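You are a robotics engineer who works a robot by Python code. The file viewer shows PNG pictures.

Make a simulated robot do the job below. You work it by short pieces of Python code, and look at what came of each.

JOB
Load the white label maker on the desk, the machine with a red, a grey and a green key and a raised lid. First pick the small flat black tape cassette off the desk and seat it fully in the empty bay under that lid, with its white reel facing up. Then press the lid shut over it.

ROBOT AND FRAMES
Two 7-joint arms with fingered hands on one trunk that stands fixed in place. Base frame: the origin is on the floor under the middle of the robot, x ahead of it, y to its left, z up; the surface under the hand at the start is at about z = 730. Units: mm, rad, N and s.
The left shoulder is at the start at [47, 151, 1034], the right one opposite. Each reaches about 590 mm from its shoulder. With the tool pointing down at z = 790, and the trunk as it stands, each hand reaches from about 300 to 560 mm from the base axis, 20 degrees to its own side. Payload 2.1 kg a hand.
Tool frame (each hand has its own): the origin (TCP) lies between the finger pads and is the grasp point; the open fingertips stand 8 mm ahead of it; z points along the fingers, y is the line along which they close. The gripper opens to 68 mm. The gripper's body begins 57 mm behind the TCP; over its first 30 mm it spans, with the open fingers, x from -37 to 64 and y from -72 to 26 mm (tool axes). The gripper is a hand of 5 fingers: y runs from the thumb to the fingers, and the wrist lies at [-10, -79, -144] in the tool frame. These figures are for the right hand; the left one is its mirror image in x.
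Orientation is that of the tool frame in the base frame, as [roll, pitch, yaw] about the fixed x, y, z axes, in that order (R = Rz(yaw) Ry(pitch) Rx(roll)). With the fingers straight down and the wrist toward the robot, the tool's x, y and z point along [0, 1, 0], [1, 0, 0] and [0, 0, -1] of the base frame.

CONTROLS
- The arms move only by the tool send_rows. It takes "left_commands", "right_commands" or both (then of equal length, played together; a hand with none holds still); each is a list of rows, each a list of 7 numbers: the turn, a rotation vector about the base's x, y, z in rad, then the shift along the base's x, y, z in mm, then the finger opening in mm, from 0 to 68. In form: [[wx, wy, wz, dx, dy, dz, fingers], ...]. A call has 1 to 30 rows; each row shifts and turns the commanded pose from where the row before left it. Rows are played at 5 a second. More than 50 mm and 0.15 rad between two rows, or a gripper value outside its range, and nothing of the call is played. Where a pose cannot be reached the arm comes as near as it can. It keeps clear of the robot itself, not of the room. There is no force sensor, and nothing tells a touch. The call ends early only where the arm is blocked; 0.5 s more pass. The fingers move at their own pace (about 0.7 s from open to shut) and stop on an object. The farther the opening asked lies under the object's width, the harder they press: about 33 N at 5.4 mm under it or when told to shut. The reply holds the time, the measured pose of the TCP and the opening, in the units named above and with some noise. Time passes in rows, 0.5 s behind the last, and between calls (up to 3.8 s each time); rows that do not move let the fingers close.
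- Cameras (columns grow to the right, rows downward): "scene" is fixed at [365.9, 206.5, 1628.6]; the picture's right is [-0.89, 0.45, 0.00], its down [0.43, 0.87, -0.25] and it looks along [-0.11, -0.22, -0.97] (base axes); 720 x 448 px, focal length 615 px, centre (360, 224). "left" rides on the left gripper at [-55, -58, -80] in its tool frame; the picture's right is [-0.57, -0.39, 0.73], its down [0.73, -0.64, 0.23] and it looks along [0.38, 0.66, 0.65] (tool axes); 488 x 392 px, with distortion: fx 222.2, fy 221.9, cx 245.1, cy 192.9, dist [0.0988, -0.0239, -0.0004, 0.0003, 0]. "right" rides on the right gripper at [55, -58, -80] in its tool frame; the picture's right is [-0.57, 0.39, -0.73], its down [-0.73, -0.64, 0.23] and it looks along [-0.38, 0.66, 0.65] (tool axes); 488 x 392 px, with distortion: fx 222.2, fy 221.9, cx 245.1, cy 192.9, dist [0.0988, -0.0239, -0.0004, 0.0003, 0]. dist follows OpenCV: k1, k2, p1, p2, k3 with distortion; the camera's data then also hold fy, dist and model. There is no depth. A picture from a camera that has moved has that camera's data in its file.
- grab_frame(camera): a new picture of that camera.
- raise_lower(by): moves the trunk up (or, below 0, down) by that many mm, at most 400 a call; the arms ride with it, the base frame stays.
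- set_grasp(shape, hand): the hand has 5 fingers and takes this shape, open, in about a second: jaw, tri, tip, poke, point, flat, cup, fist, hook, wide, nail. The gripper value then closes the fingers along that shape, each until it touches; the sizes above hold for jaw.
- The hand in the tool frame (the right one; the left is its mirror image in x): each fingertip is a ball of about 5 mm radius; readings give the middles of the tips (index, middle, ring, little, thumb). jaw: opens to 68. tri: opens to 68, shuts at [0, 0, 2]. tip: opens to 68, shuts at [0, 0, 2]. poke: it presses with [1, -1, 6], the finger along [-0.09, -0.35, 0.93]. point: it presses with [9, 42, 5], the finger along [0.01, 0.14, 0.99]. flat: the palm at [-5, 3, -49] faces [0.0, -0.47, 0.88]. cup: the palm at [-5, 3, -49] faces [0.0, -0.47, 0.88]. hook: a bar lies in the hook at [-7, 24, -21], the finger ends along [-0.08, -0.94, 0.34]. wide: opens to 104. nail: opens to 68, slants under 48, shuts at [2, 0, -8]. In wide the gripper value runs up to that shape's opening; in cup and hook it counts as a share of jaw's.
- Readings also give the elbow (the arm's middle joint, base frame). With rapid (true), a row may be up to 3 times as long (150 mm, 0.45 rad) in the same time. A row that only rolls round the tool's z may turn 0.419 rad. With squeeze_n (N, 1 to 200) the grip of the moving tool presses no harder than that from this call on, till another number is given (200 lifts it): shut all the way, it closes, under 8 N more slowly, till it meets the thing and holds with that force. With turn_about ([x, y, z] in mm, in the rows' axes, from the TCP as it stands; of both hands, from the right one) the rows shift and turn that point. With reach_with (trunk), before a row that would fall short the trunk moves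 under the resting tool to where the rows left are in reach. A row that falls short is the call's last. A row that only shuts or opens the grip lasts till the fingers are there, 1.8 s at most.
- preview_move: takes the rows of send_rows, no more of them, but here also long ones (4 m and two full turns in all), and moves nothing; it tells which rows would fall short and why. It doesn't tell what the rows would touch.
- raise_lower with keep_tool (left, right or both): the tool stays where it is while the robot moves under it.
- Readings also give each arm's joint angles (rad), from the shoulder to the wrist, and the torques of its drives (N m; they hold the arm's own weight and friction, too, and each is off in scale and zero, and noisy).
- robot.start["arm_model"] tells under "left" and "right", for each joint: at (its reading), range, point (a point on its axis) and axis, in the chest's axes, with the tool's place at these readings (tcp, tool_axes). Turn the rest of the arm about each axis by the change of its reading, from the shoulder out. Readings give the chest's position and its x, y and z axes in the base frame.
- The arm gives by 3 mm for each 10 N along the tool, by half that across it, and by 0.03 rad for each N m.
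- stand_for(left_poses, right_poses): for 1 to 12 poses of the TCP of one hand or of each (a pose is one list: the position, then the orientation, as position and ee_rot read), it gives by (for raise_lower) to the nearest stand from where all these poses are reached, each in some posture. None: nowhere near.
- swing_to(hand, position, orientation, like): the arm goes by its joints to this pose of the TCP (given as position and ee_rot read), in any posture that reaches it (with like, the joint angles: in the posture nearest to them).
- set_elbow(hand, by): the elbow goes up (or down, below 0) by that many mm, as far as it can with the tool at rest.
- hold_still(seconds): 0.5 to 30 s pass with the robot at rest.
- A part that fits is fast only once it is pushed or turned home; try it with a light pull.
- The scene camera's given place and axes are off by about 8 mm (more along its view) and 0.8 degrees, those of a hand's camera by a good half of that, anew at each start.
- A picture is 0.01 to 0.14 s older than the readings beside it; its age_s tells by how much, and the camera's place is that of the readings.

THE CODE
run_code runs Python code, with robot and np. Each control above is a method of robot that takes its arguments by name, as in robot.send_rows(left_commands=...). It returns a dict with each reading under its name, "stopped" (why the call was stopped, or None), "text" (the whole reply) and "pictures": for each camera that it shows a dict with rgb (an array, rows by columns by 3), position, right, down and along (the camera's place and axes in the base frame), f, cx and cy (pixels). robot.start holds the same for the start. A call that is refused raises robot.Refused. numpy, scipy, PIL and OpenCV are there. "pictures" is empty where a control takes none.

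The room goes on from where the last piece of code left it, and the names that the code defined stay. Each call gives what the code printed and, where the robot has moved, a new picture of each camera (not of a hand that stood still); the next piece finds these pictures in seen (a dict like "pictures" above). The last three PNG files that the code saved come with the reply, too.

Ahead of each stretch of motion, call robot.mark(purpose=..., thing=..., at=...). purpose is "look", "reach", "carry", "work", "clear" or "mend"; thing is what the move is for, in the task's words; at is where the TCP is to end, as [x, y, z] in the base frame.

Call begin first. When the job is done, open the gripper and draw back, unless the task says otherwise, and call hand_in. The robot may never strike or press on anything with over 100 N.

Request:
begin()

```text
The code runs in /workdir/runs/start0.
clock: 0.0
left_position: [314.8, 272.1, 1056.3]
left_ee_rot: [-3.139, -0.001, 1.571]
left_opening: 68.0
left_shape: jaw
left_fingertips: [[-3.6, 38.0, 2.3], [7.4, 39.0, 2.2], [17.7, 39.2, -0.2], [28.4, 37.2, -12.0], [0.0, -39.5, 2.2]]
left_joint angles: [1.417, 1.175, -0.319, 1.936, 1.386, -2.012, 0.511]
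left_joint torques: [3.49, 1.18, 2.04, -0.02, -0.14, 0.17, 0.03]
left_elbow: [141.8, 348.1, 1031.9]
right_position: [405.8, -84.4, 1013.8]
right_ee_rot: [-3.139, 0.002, 1.57]
right_opening: 67.5
right_shape: jaw
right_fingertips: [[3.3, 38.8, 2.2], [-7.9, 39.1, 2.4], [-18.1, 38.2, 0.7], [-28.2, 37.5, -12.2], [0.4, -38.0, 1.2]]
right_joint angles: [1.595, 0.483, -0.846, 1.759, 0.949, -1.937, 0.913]
right_joint torques: [5.83, 0.52, 2.14, 0.68, -0.12, 0.11, 0.04]
right_elbow: [249.2, -234.0, 1030.3]
trunk travel left (down, up): [-275.0, 629.0]
chest position: [32.2, 1.5, 1036.0]
chest axes: [[0.9921, -0.0003, -0.1256], [0.0002, 1.0, -0.0011], [0.1256, 0.001, 0.9921]]
at 0 s; pictures: scene, right, left
```

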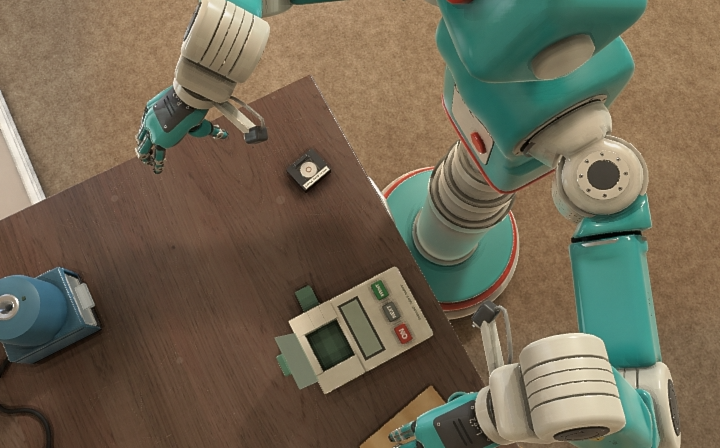

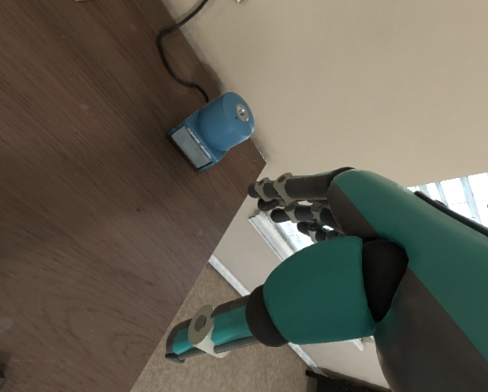

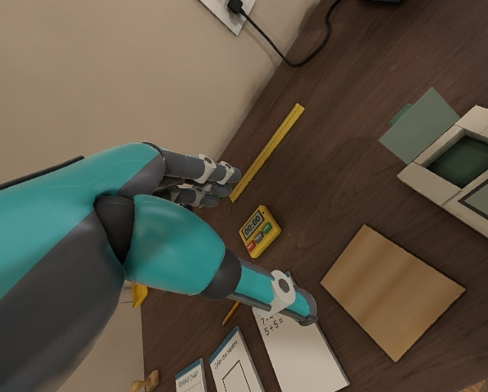

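```python
from PIL import Image
import numpy as np, cv2
print(robot.start.keys())
P=robot.start['pictures']
for k,v in P.items():
    print(k,{a:b for a,b in v.items() if a!='rgb'})
def crop(pic,x0,y0,x1,y1,s,name,grid=True):
    im=Image.fromarray(pic['rgb'][y0:y1,x0:x1]).resize(((x1-x0)*s,(y1-y0)*s),Image.LANCZOS)
    a=np.array(im).copy()
    if grid:
        for x in range((x0+9)//10*10,x1,10):
            X=int((x-x0+0.5)*s); cv2.line(a,(X,0),(X,6),(255,255,0),1); cv2.putText(a,str(x),(X-10,16),0,0.35,(255,255,0),1)
        for y in range((y0+9)//10*10,y1,10):
            Y=int((y-y0+0.5)*s); cv2.line(a,(0,Y),(6,Y),(255,255,0),1); cv2.putText(a,str(y),(8,Y+4),0,0.35,(255,255,0),1)
    Image.fromarray(a).save(name)
crop(P['scene'],265,255,445,405,6,'a.png')
crop(P['scene'],275,135,345,205,12,'b.png')
crop(P['left'],360,70,488,250,6,'c.png')
print(robot.start['arm_model'])
```

```text
dict_keys(['stopped', 'text', 'clock', 'left_position', 'left_ee_rot', 'left_opening', 'left_shape', 'left_fingertips', 'left_joint angles', 'left_joint torques', 'left_elbow', 'right_position', 'right_ee_rot', 'right_opening', 'right_shape', 'right_fingertips', 'right_joint angles', 'right_joint torques', 'right_elbow', 'trunk travel left (down, up)', 'chest position', 'chest axes', 'pictures', 'arm_model'])
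scene {'position': array([ 365.9,  206.5, 1628.6]), 'right': array([-0.8945,  0.4471,  0.    ]), 'down': array([ 0.4329,  0.8661, -0.2499]), 'along': array([-0.1117, -0.2235, -0.9683]), 'f': 615.4, 'cx': 360.0, 'cy': 224.0, 'age_s': 0.038}
right {'position': array([ 348.5,  -27.5, 1092.7]), 'right': array([ 0.3881, -0.5647,  0.7284]), 'down': array([-0.6401, -0.7338, -0.2277]), 'along': array([ 0.6631, -0.3778, -0.6462]), 'f': 222.2, 'cx': 245.1, 'cy': 192.9, 'fy': 221.9, 'dist': array([ 0.0988, -0.0239, -0.0004,  0.0003,  0.    ]), 'model': 'radial', 'age_s': 0.048}
left {'position': array([ 257. ,  216.6, 1136.4]), 'right': array([-0.3888, -0.5655, -0.7274]), 'down': array([-0.6397,  0.7338, -0.2287]), 'along': array([ 0.6632,  0.3764, -0.647 ]), 'f': 222.2, 'cx': 245.1, 'cy': 192.9, 'fy': 221.9, 'dist': array([ 0.0988, -0.0239, -0.0004,  0.0003,  0.    ]), 'model': 'radial', 'age_s': 0.038}
{'left': {'at': [1.41668, 1.17513, -0.3194, 1.93574, 1.38562, -2.01306, 0.51103], 'range': [[-1.15192, 2.96706], [-0.40143, 2.56563], [-2.56563, 2.56563], [0.03491, 2.51327], [-2.86234, 2.86234], [-2.00713, 2.00713], [-3.00197, 3.00197]], 'point': [[15.2, 90.6, -0.1], [15.2, 149.8, 0.0], [40.2, 210.2, -3.7], [109.3, 348.2, 10.4], [139.2, 340.4, 72.4], [175.4, 279.6, 189.9], [213.9, 279.7, 150.6]], 'axis': [[0.0001, -1.0, -0.001], [0.149, -0.001, 0.9888], [-0.381, -0.9229, 0.0564], [0.8196, -0.3654, -0.4413], [-0.2637, 0.4432, -0.8567], [-0.3491, -0.8718, -0.3436], [-0.6998, -0.0014, 0.7144]], 'slides': [False, False, False, False, False, False, False], 'tcp': [272.5, 270.0, 57.4], 'tool_axes': [[-0.0004, 1.0, 0.0015], [0.9917, 0.0002, 0.1289], [0.1289, 0.0016, -0.9917]]}, 'right': {'at': [1.59541, 0.48328, -0.84736, 1.75929, 0.94981, -1.93679, 0.91246], 'range': [[-1.15192, 2.96706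], [-0.40143, 2.56563], [-2.56563, 2.56563], [0.03491, 2.51327], [-2.86234, 2.86234], [-2.00713, 2.00713], [-3.00197, 3.00197]], 'point': [[15.3, -92.8, -0.3], [15.3, -151.9, -0.3], [73.3, -182.4, 1.3], [216.9, -236.6, 22.3], [250.7, -197.4, 68.4], [272.2, -96.2, 158.3], [310.7, -96.1, 119.0]], 'axis': [[0.0001, -1.0, -0.001], [0.0291, 0.0011, -0.9996], [0.8852, -0.4646, 0.0253], [-0.3293, -0.587, 0.7396], [0.1571, 0.7383, 0.6559], [0.5656, -0.6117, 0.5531], [0.6997, 0.0011, -0.7144]], 'slides': [False, False, False, False, False, False, False], 'tcp': [369.3, -86.1, 25.9], 'tool_axes': [[-0.0009, 1.0, 0.0007], [0.9917, 0.0008, 0.1289], [0.1289, 0.0008, -0.9917]]}}
at 0 s; pictures: a.png, b.png, c.png
```

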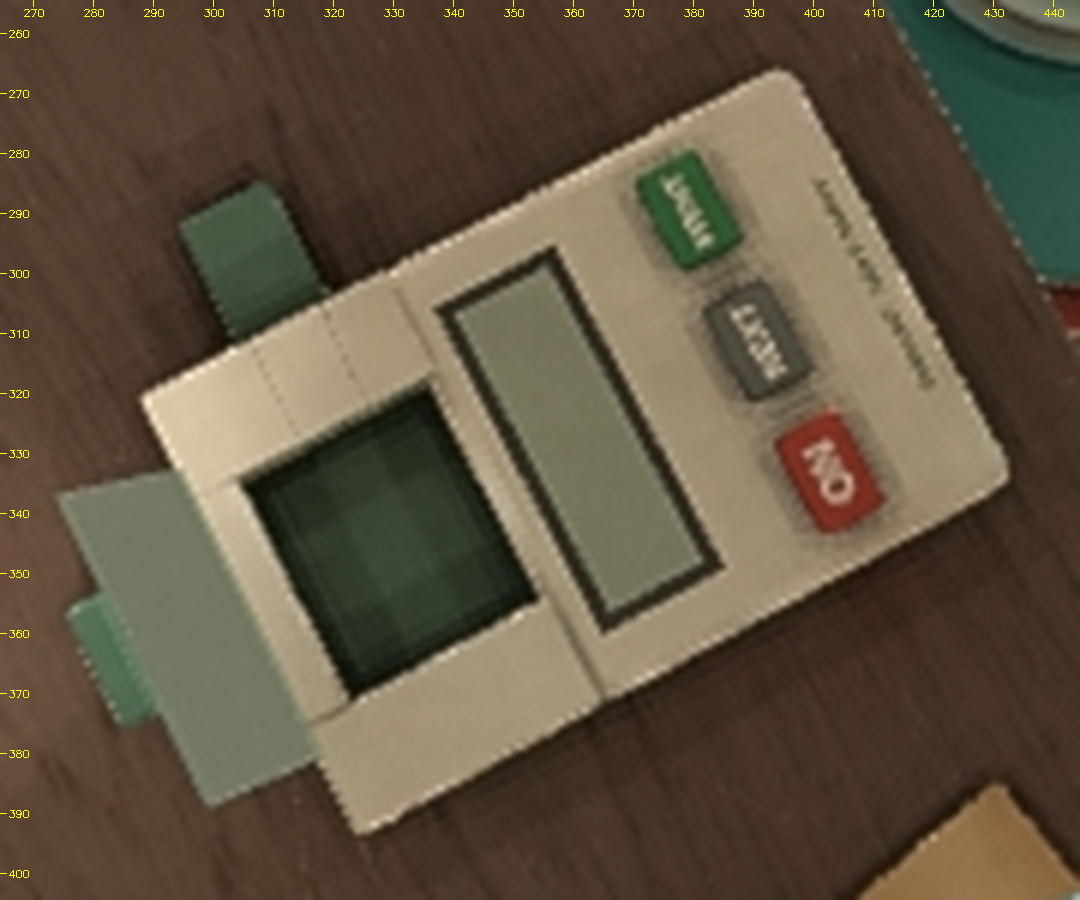

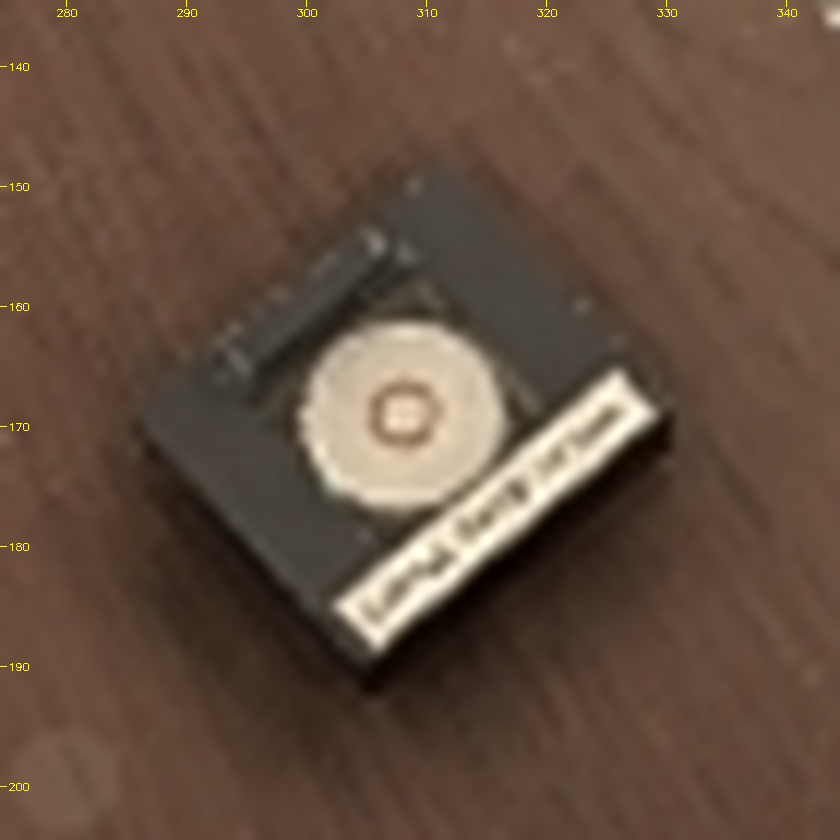

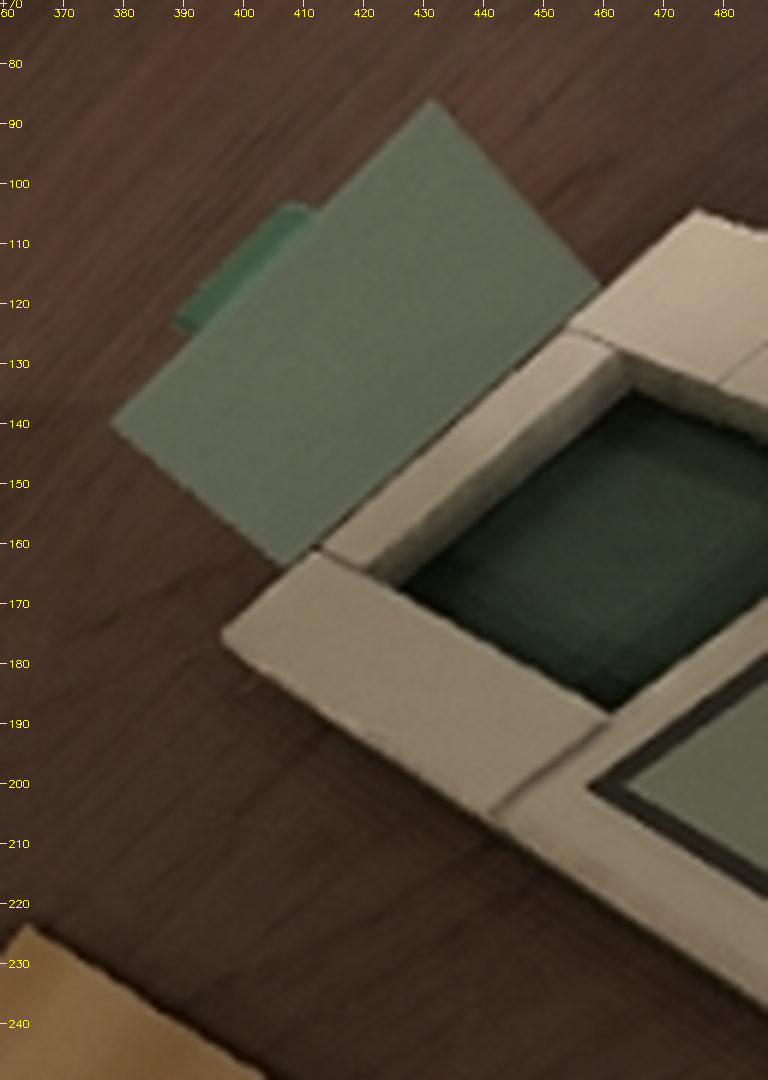

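```python
def ray(pic,u,v):
    if 'dist' in pic:
        K=np.array([[pic['f'],0,pic['cx']],[0,pic['fy'],pic['cy']],[0,0,1.]])
        x,y=cv2.undistortPoints(np.array([[[u,v]]],float),K,np.array(pic['dist']))[0,0]
    else: x,y=(u-pic['cx'])/pic['f'],(v-pic['cy'])/pic['f']
    d=pic['along']+x*pic['right']+y*pic['down']
    return np.array(pic['position']),d/np.linalg.norm(d)
def onz(pic,u,v,z):
    o,d=ray(pic,u,v); return o+d*(z-o[2])/d[2]
def tri(*obs):
    A=np.zeros((3,3));b=np.zeros(3);rs=[ray(*o) for o in obs]
    for o,d in rs:
        M=np.eye(3)-np.outer(d,d);A+=M;b+=M@o
    p=np.linalg.solve(A,b)
    return p.round(1),[round(float(np.linalg.norm(np.cross(p-o,d))),1) for o,d in rs]
def proj(pic,p):
    q=np.array(p,float)-pic['position'];x,y,z=q@pic['right'],q@pic['down'],q@pic['along']
    x/=z;y/=z
    if 'dist' in pic:
        k1,k2,p1,p2,k3=pic['dist'];r=x*x+y*y;s=1+k1*r+k2*r*r
        return np.array([pic['cx']+pic['f']*(x*s+2*p1*x*y+p2*(r+2*x*x)),pic['cy']+pic['fy']*(y*s+p1*(r+2*y*y)+2*p2*x*y)])
    return np.array([pic['cx']+pic['f']*x,pic['cy']+pic['f']*y])
S=P['scene'];L=P['left']
def s_(X,Y): return (S,265+X/6-.5,255+Y/6-.5)
def l_(X,Y): return (L,360+X/6-.5,70+Y/6-.5)
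pairs={'body far right':((140,397),(697,209)),'body far left':((360,836),(221,635)),'lid top right':((57,494),(432,98)),'lid top left':((212,808),(110,422)),
'bay far left':((352,703),(368,571)),'bay near left':((538,600),(612,714)),'bay far right':((238,479),(620,349)),'seam left':((606,699),(492,817)),'disp':((604,634),(586,787)),'tab l':((122,728),(172,322)),'tab r':((66,612),(290,203))}
for k,(a,b) in pairs.items(): print(k,tri(s_(*a),l_(*b)))
print('pad',tri(s_(997,783),l_(28,925)))
for z in (730,745):
  print(z,[onz(S,275+X/12-.5,135+Y/12-.5,z).round(1) for X,Y in [(135,418),(437,155),(675,412),(372,668),(403,414)]])
for z in (770,780,790):
  print(z,[onz(*s_(X,Y),z).round(1) for X,Y in [(238,479),(430,378),(538,600),(352,703),(785,65),(1015,478)]])
```

```text
body far right (array([418.6,  83.4, 749.9]), [1.3, 1.3])
body far left (array([416.2, 198.5, 751.1]), [0.7, 0.7])
lid top right (array([439.2, 104.7, 822.5]), [0.8, 0.8])
lid top left (array([437.3, 179.7, 824.6]), [0.2, 0.2])
bay far left (array([405. , 170.6, 750.4]), [0.3, 0.3])
bay near left (array([356. , 168.4, 731. ]), [0.7, 0.7])
bay far right (array([406.4, 111.6, 750.5]), [0.7, 0.7])
seam left (array([352. , 197.3, 738.8]), [1.8, 1.8])
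disp (array([345.8, 183.2, 739.9]), [1.2, 1.2])
tab l (array([448.2, 156. , 817.3]), [0.3, 0.3])
tab r (array([448.6, 127.8, 816.9]), [0.5, 0.5])
pad (array([ 304.6,  239.5, 1001.9]), [0.0, 0.0])
730 [array([ 325.8, -130.1,  730. ]), array([ 275.6, -145.3,  730. ]), array([263.3, -99.8, 730. ]), array([312.9, -86. , 730. ]), array([ 294.7, -115.2,  730. ])]
745 [array([ 326.5, -124.5,  745. ]), array([ 277.1, -139.5,  745. ]), array([265. , -94.7, 745. ]), array([313.8, -81.1, 745. ]), array([ 295.9, -109.8,  745. ])]
770 [array([405.8, 114.3, 770. ]), array([356.3, 113.3, 770. ]), array([356.3, 169.4, 770. ]), array([404.1, 171.1, 770. ]), array([249.1,  84.8, 770. ]), array([246.2, 193.8, 770. ])]
780 [array([405.3, 115.4, 780. ]), array([356.4, 114.4, 780. ]), array([356.4, 169.9, 780. ]), array([403.6, 171.5, 780. ]), array([250.5,  86.2, 780. ]), array([247.6, 194. , 780. ])]
790 [array([404.9, 116.5, 790. ]), array([356.5, 115.5, 790. ]), array([356.5, 170.3, 790. ]), array([403.2, 171.9, 790. ]), array([251.8,  87.6, 790. ]), array([248.9, 194.1, 790. ])]
at 0 s; pictures: none, as the robot has not moved
```

```python
from scipy.spatial.transform import Rotation as Rot
def Rof(rpy): return Rot.from_euler('xyz',rpy)
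def down(yawdeg): return Rot.from_euler('xyz',[np.pi,0,np.pi/2+np.radians(yawdeg)])
cmd={'right':[np.array(robot.start['right_position'],float),Rof(robot.start['right_ee_rot']),68.],
     'left':[np.array(robot.start['left_position'],float),Rof(robot.start['left_ee_rot']),68.]}
def seg(p0,R0,g0,p1,R1,g1,n=None,step=35,astep=0.12,ease=True):
    p0=np.array(p0,float);p1=np.array(p1,float)
    w=(R1*R0.inv()).as_rotvec()
    if n is None: n=int(max(1,np.ceil(np.linalg.norm(p1-p0)/step),np.ceil(np.linalg.norm(w)/astep)))
    t=np.linspace(0,1,n+1)
    s=0.5*t+0.5*(3*t*t-2*t**3) if ease else t
    return [list(w*(s[i+1]-s[i]))+list((p1-p0)*(s[i+1]-s[i]))+[float(g0+(g1-g0)*s[i+1])] for i in range(n)]
def path(hand,wps):
    p,R,g=cmd[hand];rows=[]
    for w in wps:
        p1,R1,g1=w[:3];kw=w[3] if len(w)>3 else {}
        rows+=seg(p,R,g,p1,R1,g1,**kw);p,R,g=np.array(p1,float),R1,g1
    return rows,[p,R,g]
def pose(p,R): return list(map(float,p))+list(map(float,R.as_euler('xyz')))
print(robot.stand_for(right_poses=[pose([296,-110,850],down(16)),pose([296,-110,742],down(16)),pose([381,141,830],down(90)),pose([381,141,770],down(90))])['text'])
rows,_=path('right',[([296,-110,850],down(16),68,dict(n=5)),([296,-110,742],down(16),68,dict(n=3)),([296,-110,820],down(16),68,dict(n=2)),([381,141,830],down(90),68,dict(n=8)),([381,141,770],down(90),68,dict(n=2))])
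print(robot.preview_move(right_commands=rows)['text'])
```

```text
by: None
every row is in reach
right fingertips at the last pose, as now bent (base frame): [[376.0, 178.0, 768.0], [387.0, 179.0, 767.0], [398.0, 179.0, 770.0], [408.0, 177.0, 782.0], [380.0, 101.0, 769.0]]
at 0 s; pictures: scene
```

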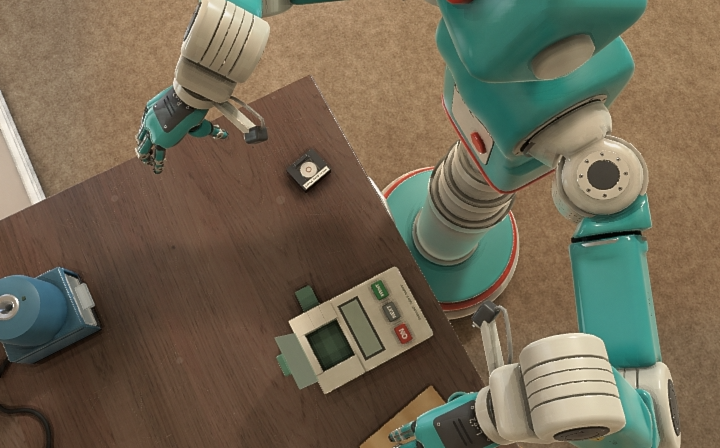

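```python
for ps in [pose([296,-110,850],down(16)),pose([296,-110,742],down(16)),pose([381,141,830],down(90)),pose([381,141,770],down(90))]:
    print(ps,robot.stand_for(right_poses=[ps])['text'])
fr=[robot.grab_frame(camera='scene')['pictures']['scene'] for i in range(5)]
S0=dict(fr[0]);S0['rgb']=np.mean([f['rgb'] for f in fr],0).round().astype(np.uint8)
def gam(pic,g=0.6):
    q=dict(pic);q['rgb']=((pic['rgb']/255.)**g*255).astype(np.uint8);return q
crop(gam(S0),275,135,345,205,12,'b.png')
crop(gam(S0),270,280,370,400,8,'a.png')
print(robot.grab_frame(camera='scene')['text'])
```

```text
[296.0, -110.0, 850.0, -3.1415926535897927, 0.0, 1.8500490071139892] by: 0.0
[296.0, -110.0, 742.0, -3.1415926535897927, 0.0, 1.8500490071139892] by: 0.0
[381.0, 141.0, 830.0, 3.141592653589793, 0.0, 3.141592653589793] by: -100.0
[381.0, 141.0, 770.0, 3.141592653589793, 0.0, 3.141592653589793] by: -200.0
taken
at 0 s; pictures: scene, b.png, a.png
```

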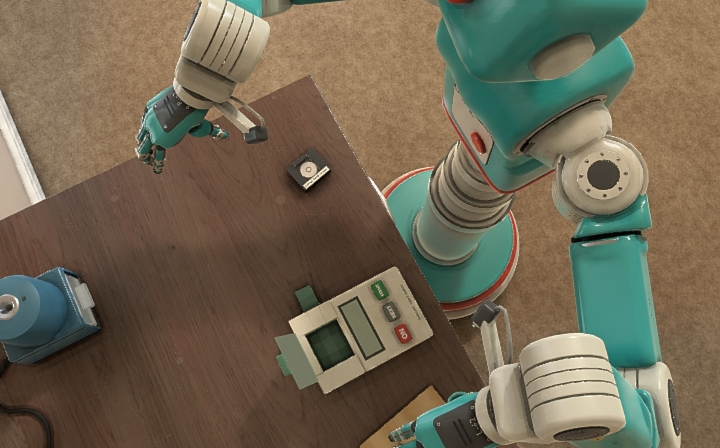

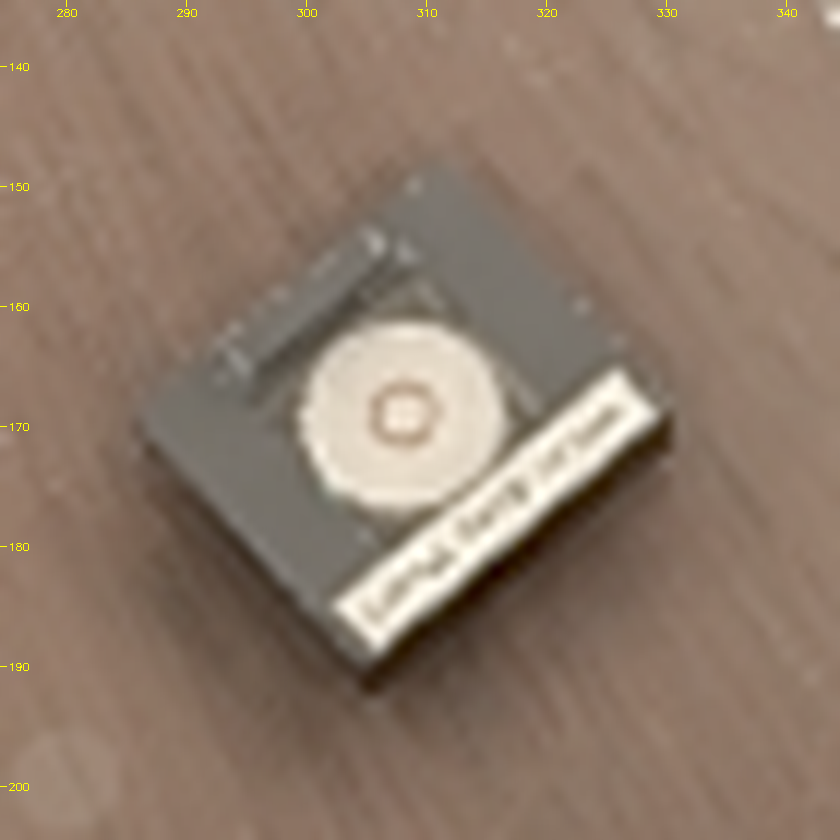

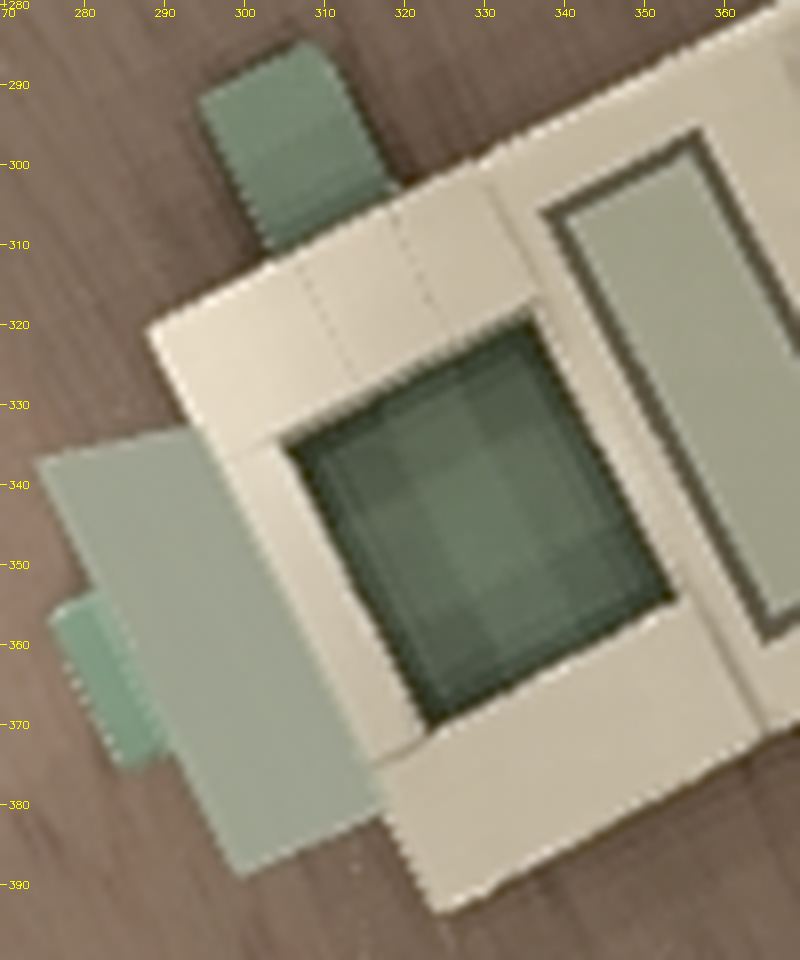

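```python
def tl(yaw,ty=0,tx=0): return down(yaw)*Rot.from_euler('y',ty,degrees=True)*Rot.from_euler('x',tx,degrees=True)
for ty,tx in [(0,0),(-10,0),(-20,0),(0,-10),(-10,-10)]:
    R=tl(90,ty,tx)
    print(ty,tx,'wrist',(np.array([381,141,775])+R.apply([-10,-79,-144])).round(),end=' ')
    print([robot.stand_for(right_poses=ps)['text'] for ps in ([pose([381,141,775],R)],[pose([381,141,775],R),pose([381,141,810],R)],[pose([381,141,775],R),pose([296,-110,742],tl(16,ty,tx))],[pose([381,141,775],R),pose([296,-110,742],tl(16,ty,tx)),pose([381,141,810],R),pose([296,-110,800],tl(16,ty,tx))])])
```

```text
0 0 wrist [391.  62. 919.] ['by: -200.0', 'by: -100.0', 'by: None', 'by: None']
-10 0 wrist [366.  62. 919.] ['by: -200.0', 'by: -100.0', 'by: 0.0', 'by: 0.0']
-20 0 wrist [341.  62. 914.] ['by: -200.0', 'by: -100.0', 'by: 0.0', 'by: 0.0']
0 -10 wrist [391.  38. 903.] ['by: -200.0', 'by: -200.0', 'by: None', 'by: None']
-10 -10 wrist [369.  38. 903.] ['by: -200.0', 'by: -200.0', 'by: 0.0', 'by: 0.0']
at 0 s; pictures: scene
```

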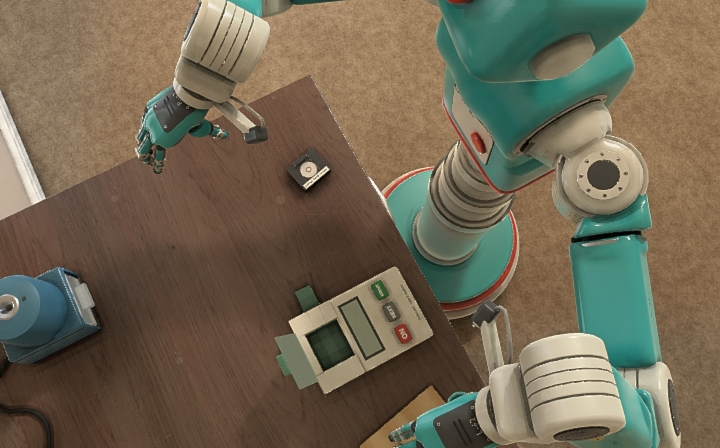

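```python
log=[]
def show(r,hand):
    print('t',r['clock'],'stopped',r['stopped']);
    for k in ('position','ee_rot','opening','fingertips','joint angles','joint torques','elbow'): print(' ',k,np.round(r[hand+'_'+k],3).tolist())
    print('  chest',r['chest position'])
def go(hand,wps,**kw):
    rows,end=path(hand,wps)
    r=None
    for i in range(0,len(rows),30):
        r=robot.send_rows(**{hand+'_commands':rows[i:i+30]},**kw)
        if r['stopped']: print(r['text']);break
    cmd[hand]=end;log.append(r);show(r,hand)
    return r
def avg(cam,n=4):
    fr=[robot.grab_frame(camera=cam)['pictures'][cam] for i in range(n)]
    q=dict(fr[-1]);q['rgb']=np.mean([f['rgb'] for f in fr],0).round().astype(np.uint8)
    for k in ('position','right','down','along'): q[k]=np.mean([f[k] for f in fr],0)
    return q
L0=avg('left');R0=avg('right')
robot.mark(purpose='reach',thing='tape cassette',at=[296,-110,815])
r=robot.set_grasp(shape='tri',hand='right');show(r,'right')
rows,_=path('right',[([296,-110,815],tl(16,-10),68,dict(n=8))])
print(robot.preview_move(right_commands=rows)['text'])
r=go('right',[([296,-110,815],tl(16,-10),68,dict(n=8))])
R1=avg('right');S1=avg('scene')
crop(gam(R1,.7),0,0,488,392,2,'a.png',grid=False)
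```

```text
t 0.9 stopped None
  position [405.6, -84.0, 1013.9]
  ee_rot [-3.139, 0.002, 1.57]
  opening 64.4
  fingertips [[5.7, 38.0, 2.3], [-6.3, 38.8, 3.2], [-16.3, -5.1, -33.8], [-23.8, -5.9, -36.0], [0.4, -38.0, 1.2]]
  joint angles [1.597, 0.482, -0.848, 1.759, 0.949, -1.939, 0.913]
  joint torques [5.77, 0.31, 2.0, 0.66, -0.11, 0.11, 0.01]
  elbow [250.1, -235.7, 1031.0]
  chest [32.2, 1.5, 1036.0]
every row is in reach
right fingertips at the last pose, as now bent (base frame): [[330.0, -94.0, 812.0], [334.0, -106.0, 813.0], [293.0, -121.0, 852.0], [294.0, -129.0, 855.0], [258.0, -121.0, 814.0]]
t 3.6 stopped None
  position [296.0, -113.1, 815.0]
  ee_rot [3.138, 0.169, 1.85]
  opening 64.4
  fingertips [[5.7, 38.0, 2.3], [-6.3, 38.8, 3.2], [-15.8, -5.0, -37.7], [-24.3, -5.7, -39.4], [0.4, -38.0, 1.2]]
  joint angles [1.066, 0.981, -1.346, 2.492, 0.464, -1.527, 1.107]
  joint torques [2.99, 1.86, 2.15, 1.41, -0.17, 0.05, 0.01]
  elbow [165.3, -315.2, 951.8]
  chest [30.3, 1.8, 1034.6]
at 4 s; pictures: scene, right, a.png
```

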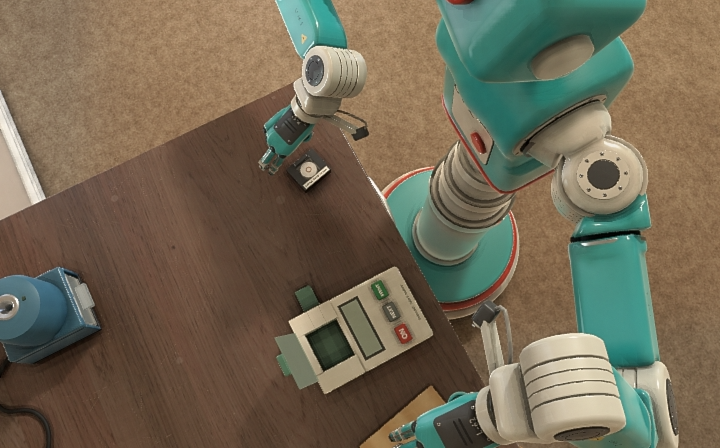

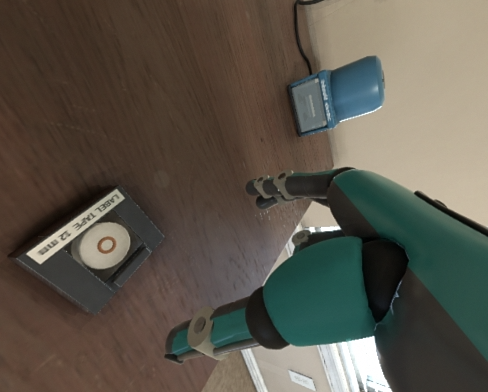

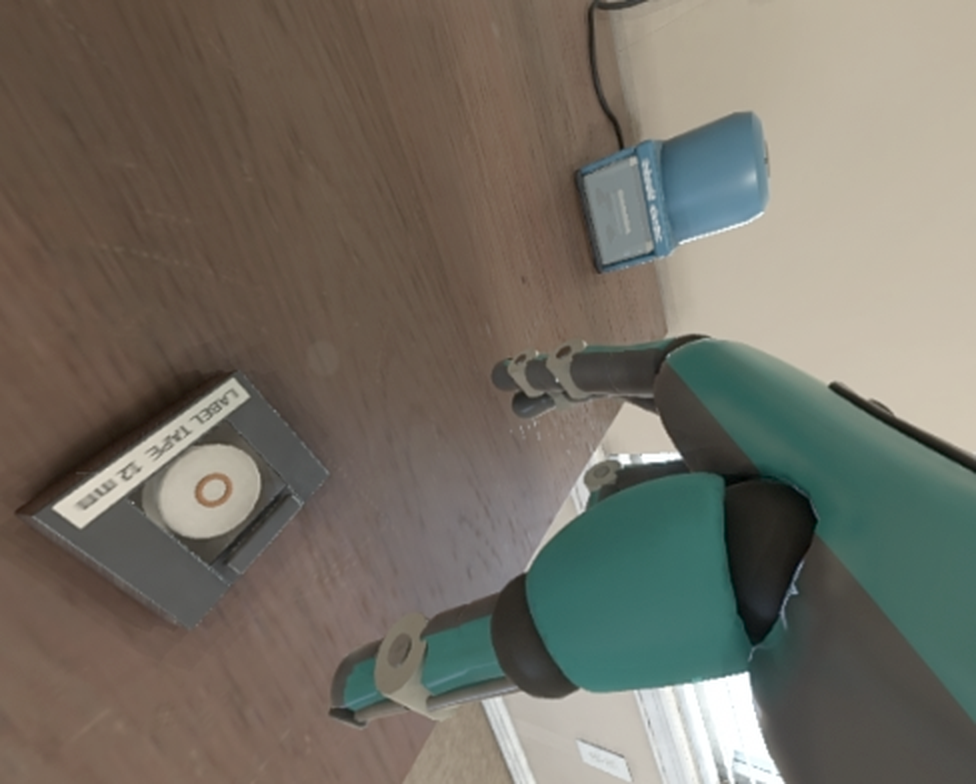

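```python
crop(gam(R1,.55),0,175,175,325,6,'a.png')
crop(gam(S1),255,125,345,205,10,'b.png')
print({a:b for a,b in R1.items() if a!='rgb'})
```

```text
{'position': array([220.5, -62.4, 884.1]), 'right': array([ 0.4899, -0.312 ,  0.814 ]), 'down': array([-0.4065, -0.9078, -0.1033]), 'along': array([ 0.7713, -0.2803, -0.5714]), 'f': 222.2, 'cx': 245.1, 'cy': 192.9, 'fy': 221.9, 'dist': array([ 0.0988, -0.0239, -0.0004,  0.0003,  0.    ]), 'model': 'radial', 'age_s': 0.043}
at 4 s; pictures: a.png, b.png
```

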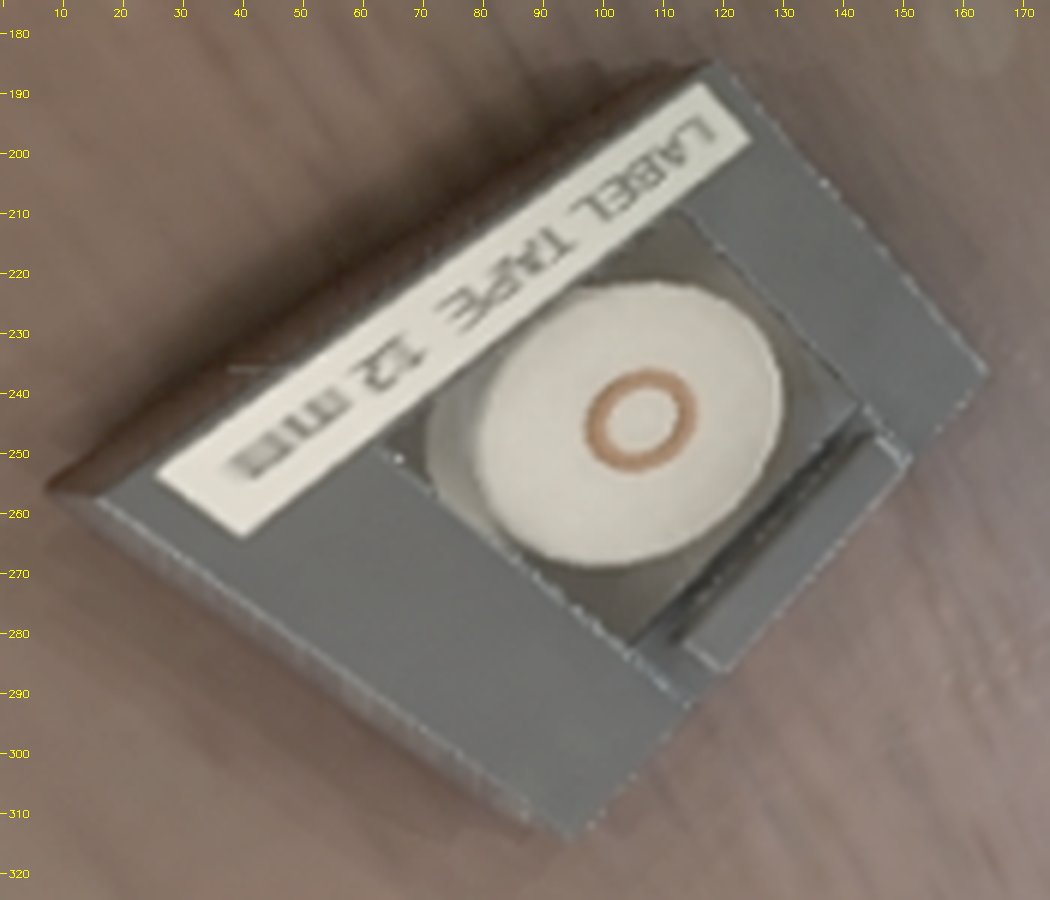

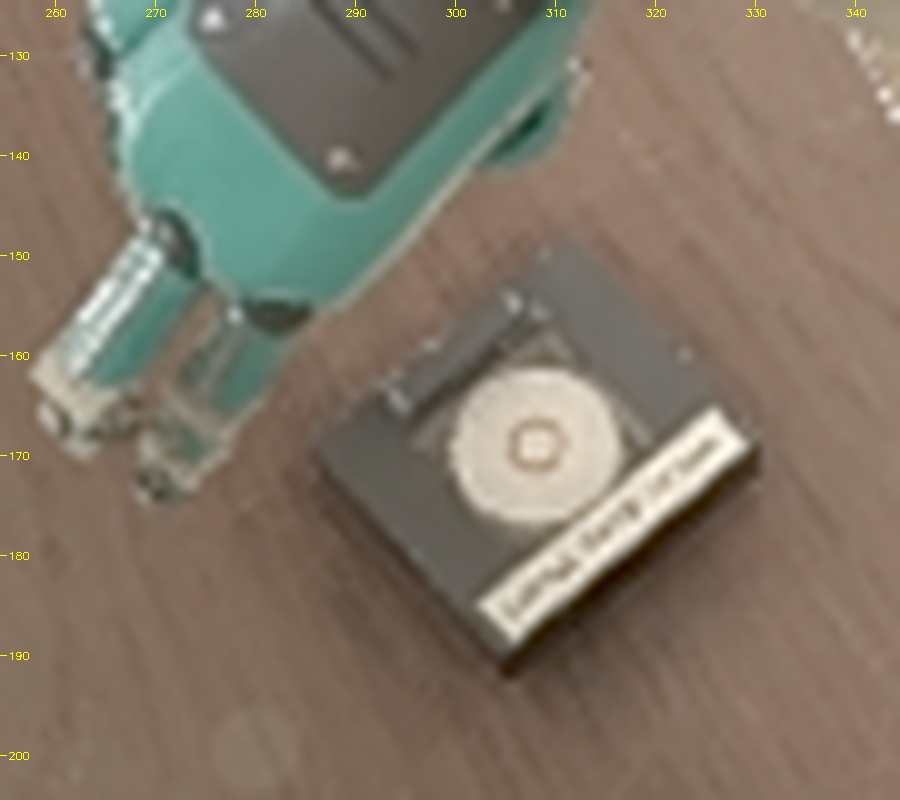

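```python
def r_(X,Y): return (R1,0+X/6-.5,175+Y/6-.5)
def s2(X,Y): return (S0,275+X/12-.5,135+Y/12-.5)
cs={'+x-y':((990,372),(135,418)),'-x-y':((572,842),(437,152)),'-x+y':((97,497),(678,412)),'+x+y':((718,62),(372,668)),'reel':((641,420),(403,414)),'lab1':((155,474),(660,412)),'lab2':((700,81),(377,655)),'lab3':((753,140),(333,607)),'lab4':((242,540),(620,369))}
for k,(a,b) in cs.items(): print(k,tri(r_(*a),s2(*b)))
for z in (738,742,746,750):
    c=[onz(*r_(*cs[k][0]),z) for k in list(cs)[:4]];c2=[onz(*s2(*cs[k][1]),z) for k in list(cs)[:4]]
    for cc in (c,c2):
        print(z,np.mean(cc,0).round(1),[round(float(np.linalg.norm(cc[i]-cc[(i+1)%4])),1) for i in range(4)],[round(float(np.degrees(np.arctan2(*(cc[i]-cc[(i+1)%4])[[1,0]]))),1) for i in range(4)])
# thickness from vertical edge
top=onz(*r_(97,497),745)
for h in (8,10,12,14,16,18): print(h,(proj(R1,top-[0,0,h])-[0,175]+.5)*6)
r=log[-1];Rt=Rof(r['right_ee_rot']);pt=np.array(r['right_position'])
for t in r['right_fingertips']: print(t,proj(R1,pt+Rt.apply(t)).round(1))
crop(gam(R1,.55),230,160,320,220,10,'a.png')
crop(gam(R1,.55),150,300,240,375,10,'b.png')
```

```text
+x-y (array([ 324.9, -135.1,  707.2]), [3.3, 3.3])
-x-y (array([ 268.5, -172.4,  658.7]), [1.2, 1.2])
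-x+y (array([ 253. , -102.5,  693.9]), [10.8, 10.8])
+x+y (array([309.1, -82.2, 717.6]), [8.1, 8.1])
reel (array([ 290.6, -121.7,  691.9]), [6.8, 6.8])
lab1 (array([ 256.1, -102.3,  697.6]), [10.5, 10.5])
lab2 (array([307.6, -83.9, 715.3]), [8.4, 8.4])
lab3 (array([310.4, -93.2, 712.9]), [8.2, 8.2])
lab4 (array([ 258.6, -114.4,  686.2]), [9.5, 9.5])
738 [ 273.3 -103.   738. ] [56.1, 47.9, 55.5, 47.6] [13.8, -76.5, -166.5, 104.2]
738 [ 294.9 -112.5  738. ] [52.3, 47.3, 51.3, 45.5] [17.2, -74.9, -164.8, 106.3]
742 [ 271.8 -101.9  742. ] [54.5, 46.6, 54.0, 46.3] [13.8, -76.5, -166.5, 104.2]
742 [ 295.2 -111.   742. ] [52.1, 47.1, 51.1, 45.3] [17.2, -74.9, -164.8, 106.3]
746 [ 270.4 -100.8  746. ] [53.0, 45.3, 52.5, 45.0] [13.8, -76.5, -166.5, 104.2]
746 [ 295.5 -109.6  746. ] [51.8, 46.9, 50.9, 45.1] [17.2, -74.9, -164.8, 106.3]
750 [269.  -99.7 750. ] [51.4, 44.0, 50.9, 43.7] [13.8, -76.5, -166.5, 104.2]
750 [ 295.9 -108.2  750. ] [51.6, 46.7, 50.6, 44.9] [17.2, -74.9, -164.8, 106.3]
8 [ 65.83441094 492.06247315]
10 [ 58.44131043 490.8865438 ]
12 [ 51.20202756 489.73405671]
14 [ 44.11191186 488.6043066 ]
16 [ 37.16649569 487.49661689]
18 [ 30.36148545 486.41033821]
[5.7, 38.0, 2.3] [255.5 183.8]
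[-6.3, 38.8, 3.2] [265.2 197.5]
[-15.8, -5.0, -37.7] [323.  264.9]
[-24.3, -5.7, -39.4] [336.5 279.7]
[0.4, -38.0, 1.2] [194.7 315.3]
at 4 s; pictures: a.png, b.png
```

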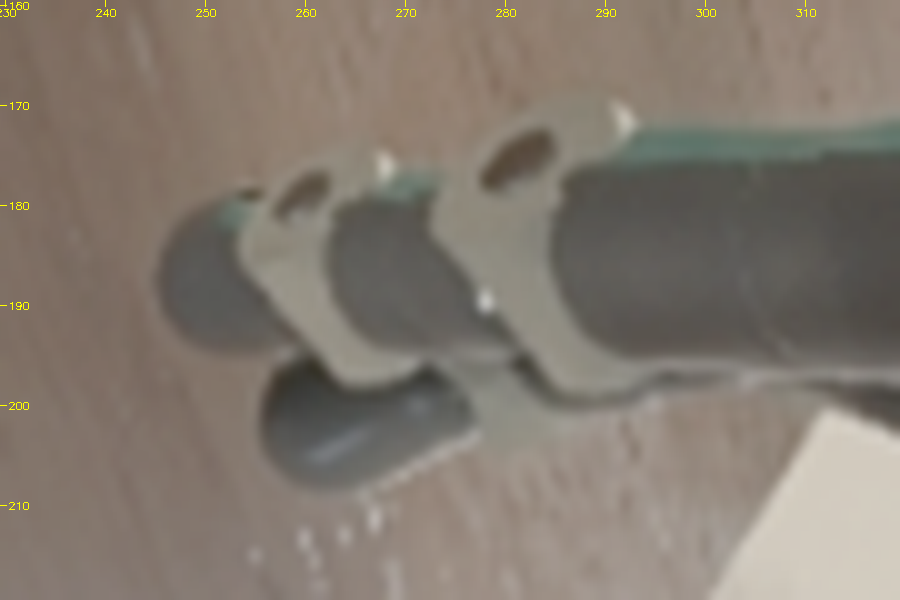

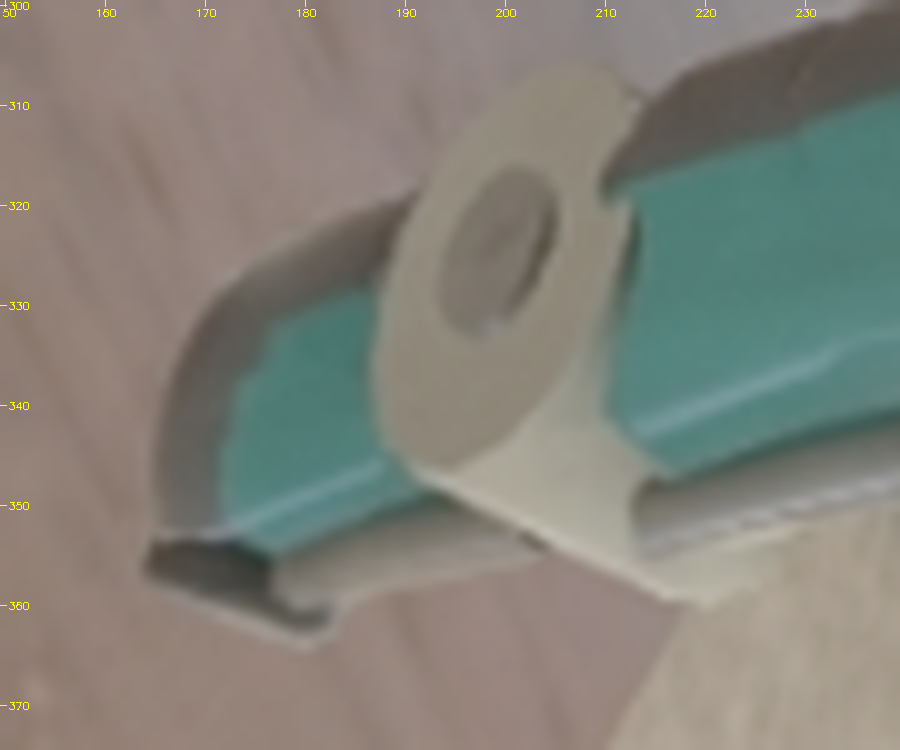

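```python
def tips(r,hand):
    return np.array(r[hand+'_position'])+Rof(r[hand+'_ee_rot']).apply(np.array(r[hand+'_fingertips']))
def cropm(pic,x0,y0,x1,y1,s,name,pts=(),g=0.6,lines=()):
    crop(gam(pic,g),x0,y0,x1,y1,s,name)
    a=np.array(Image.open(name)).copy()
    f=lambda uv:(int(round((uv[0]-x0+.5)*s)),int(round((uv[1]-y0+.5)*s)))
    for i,p in enumerate(pts):
        uv=proj(pic,p);cv2.circle(a,f(uv),3,(255,0,0),-1);cv2.putText(a,str(i),(f(uv)[0]+4,f(uv)[1]-4),0,0.4,(255,0,0),1)
    for ln in lines:
        for p,q in zip(ln[:-1],ln[1:]):
            pp=[f(proj(pic,np.array(p)*(1-t)+np.array(q)*t)) for t in np.linspace(0,1,8)]
            for u,v in zip(pp[:-1],pp[1:]): cv2.line(a,u,v,(0,255,255),1,cv2.LINE_AA)
    Image.fromarray(a).save(name)
cropm(S0,125,95,275,185,7,'a.png',tips(robot.start,'right'))
cropm(S1,245,100,375,195,8,'b.png',list(tips(log[-1],'right'))+[R1['position']])
cropm(S0,380,290,520,448,6,'c.png',list(tips(robot.start,'left'))+[L0['position']])
print(proj(S0,R0['position']))
```

```text
[264.37877647 142.09930126]
at 4 s; pictures: a.png, b.png, c.png
```

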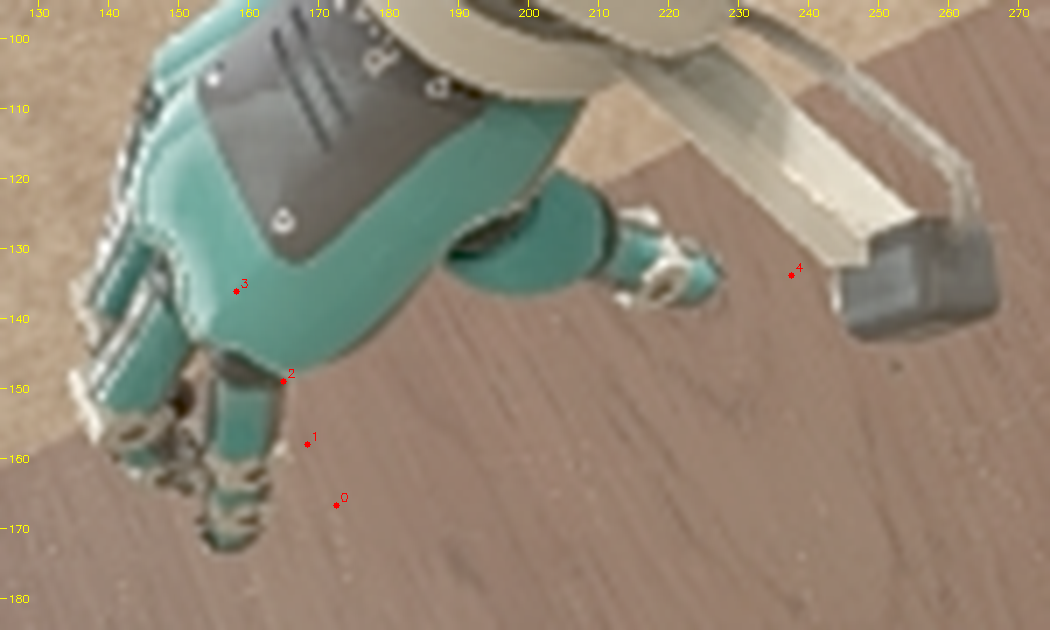

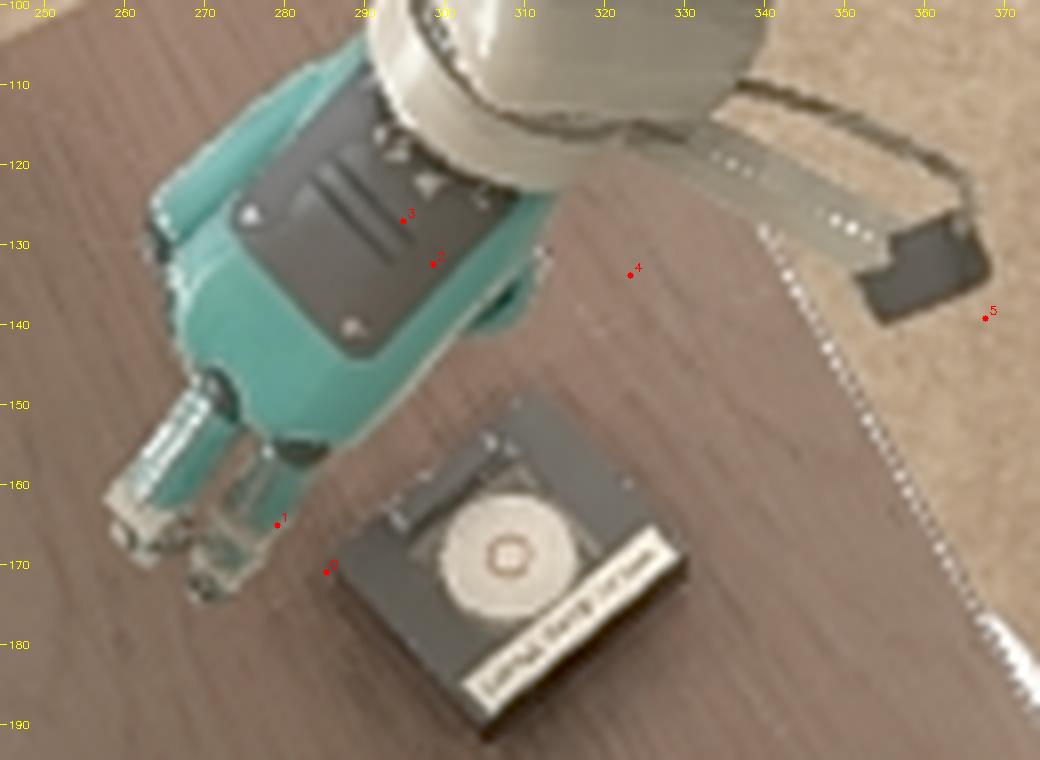

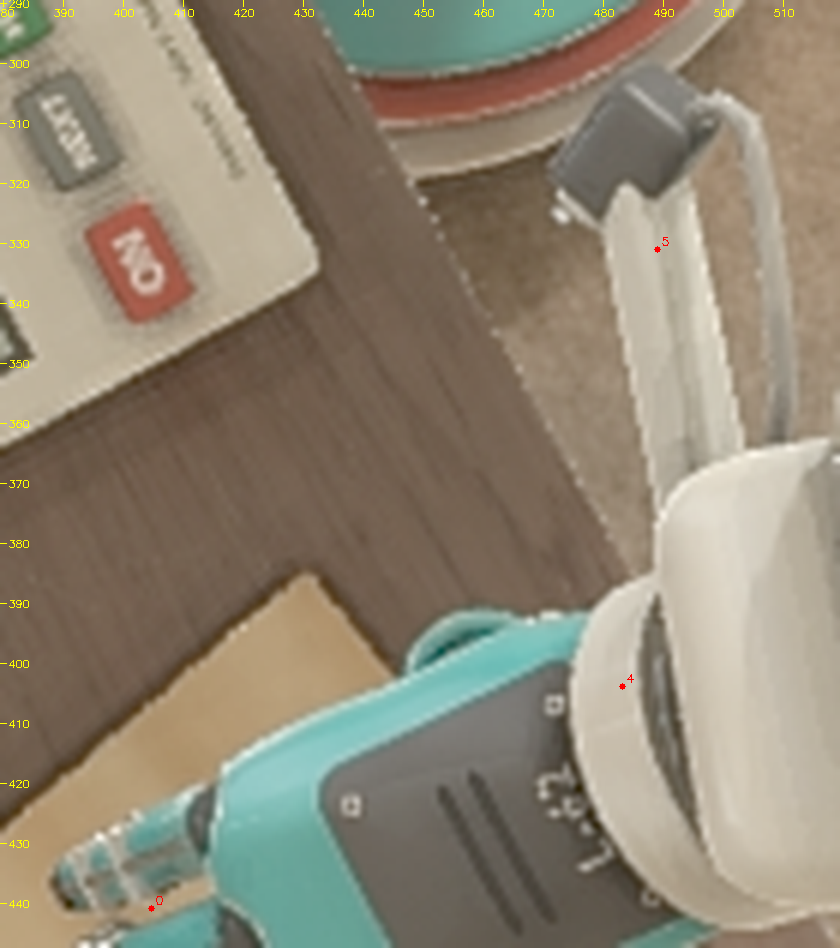

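```python
cropm(L0,190,150,330,330,6,'a.png',tips(robot.start,'left'))
cropm(R0,155,80,295,220,7,'b.png',tips(robot.start,'right'))
cropm(R1,275,45,395,145,8,'c.png')
```

```text
at 4 s; pictures: a.png, b.png, c.png
```

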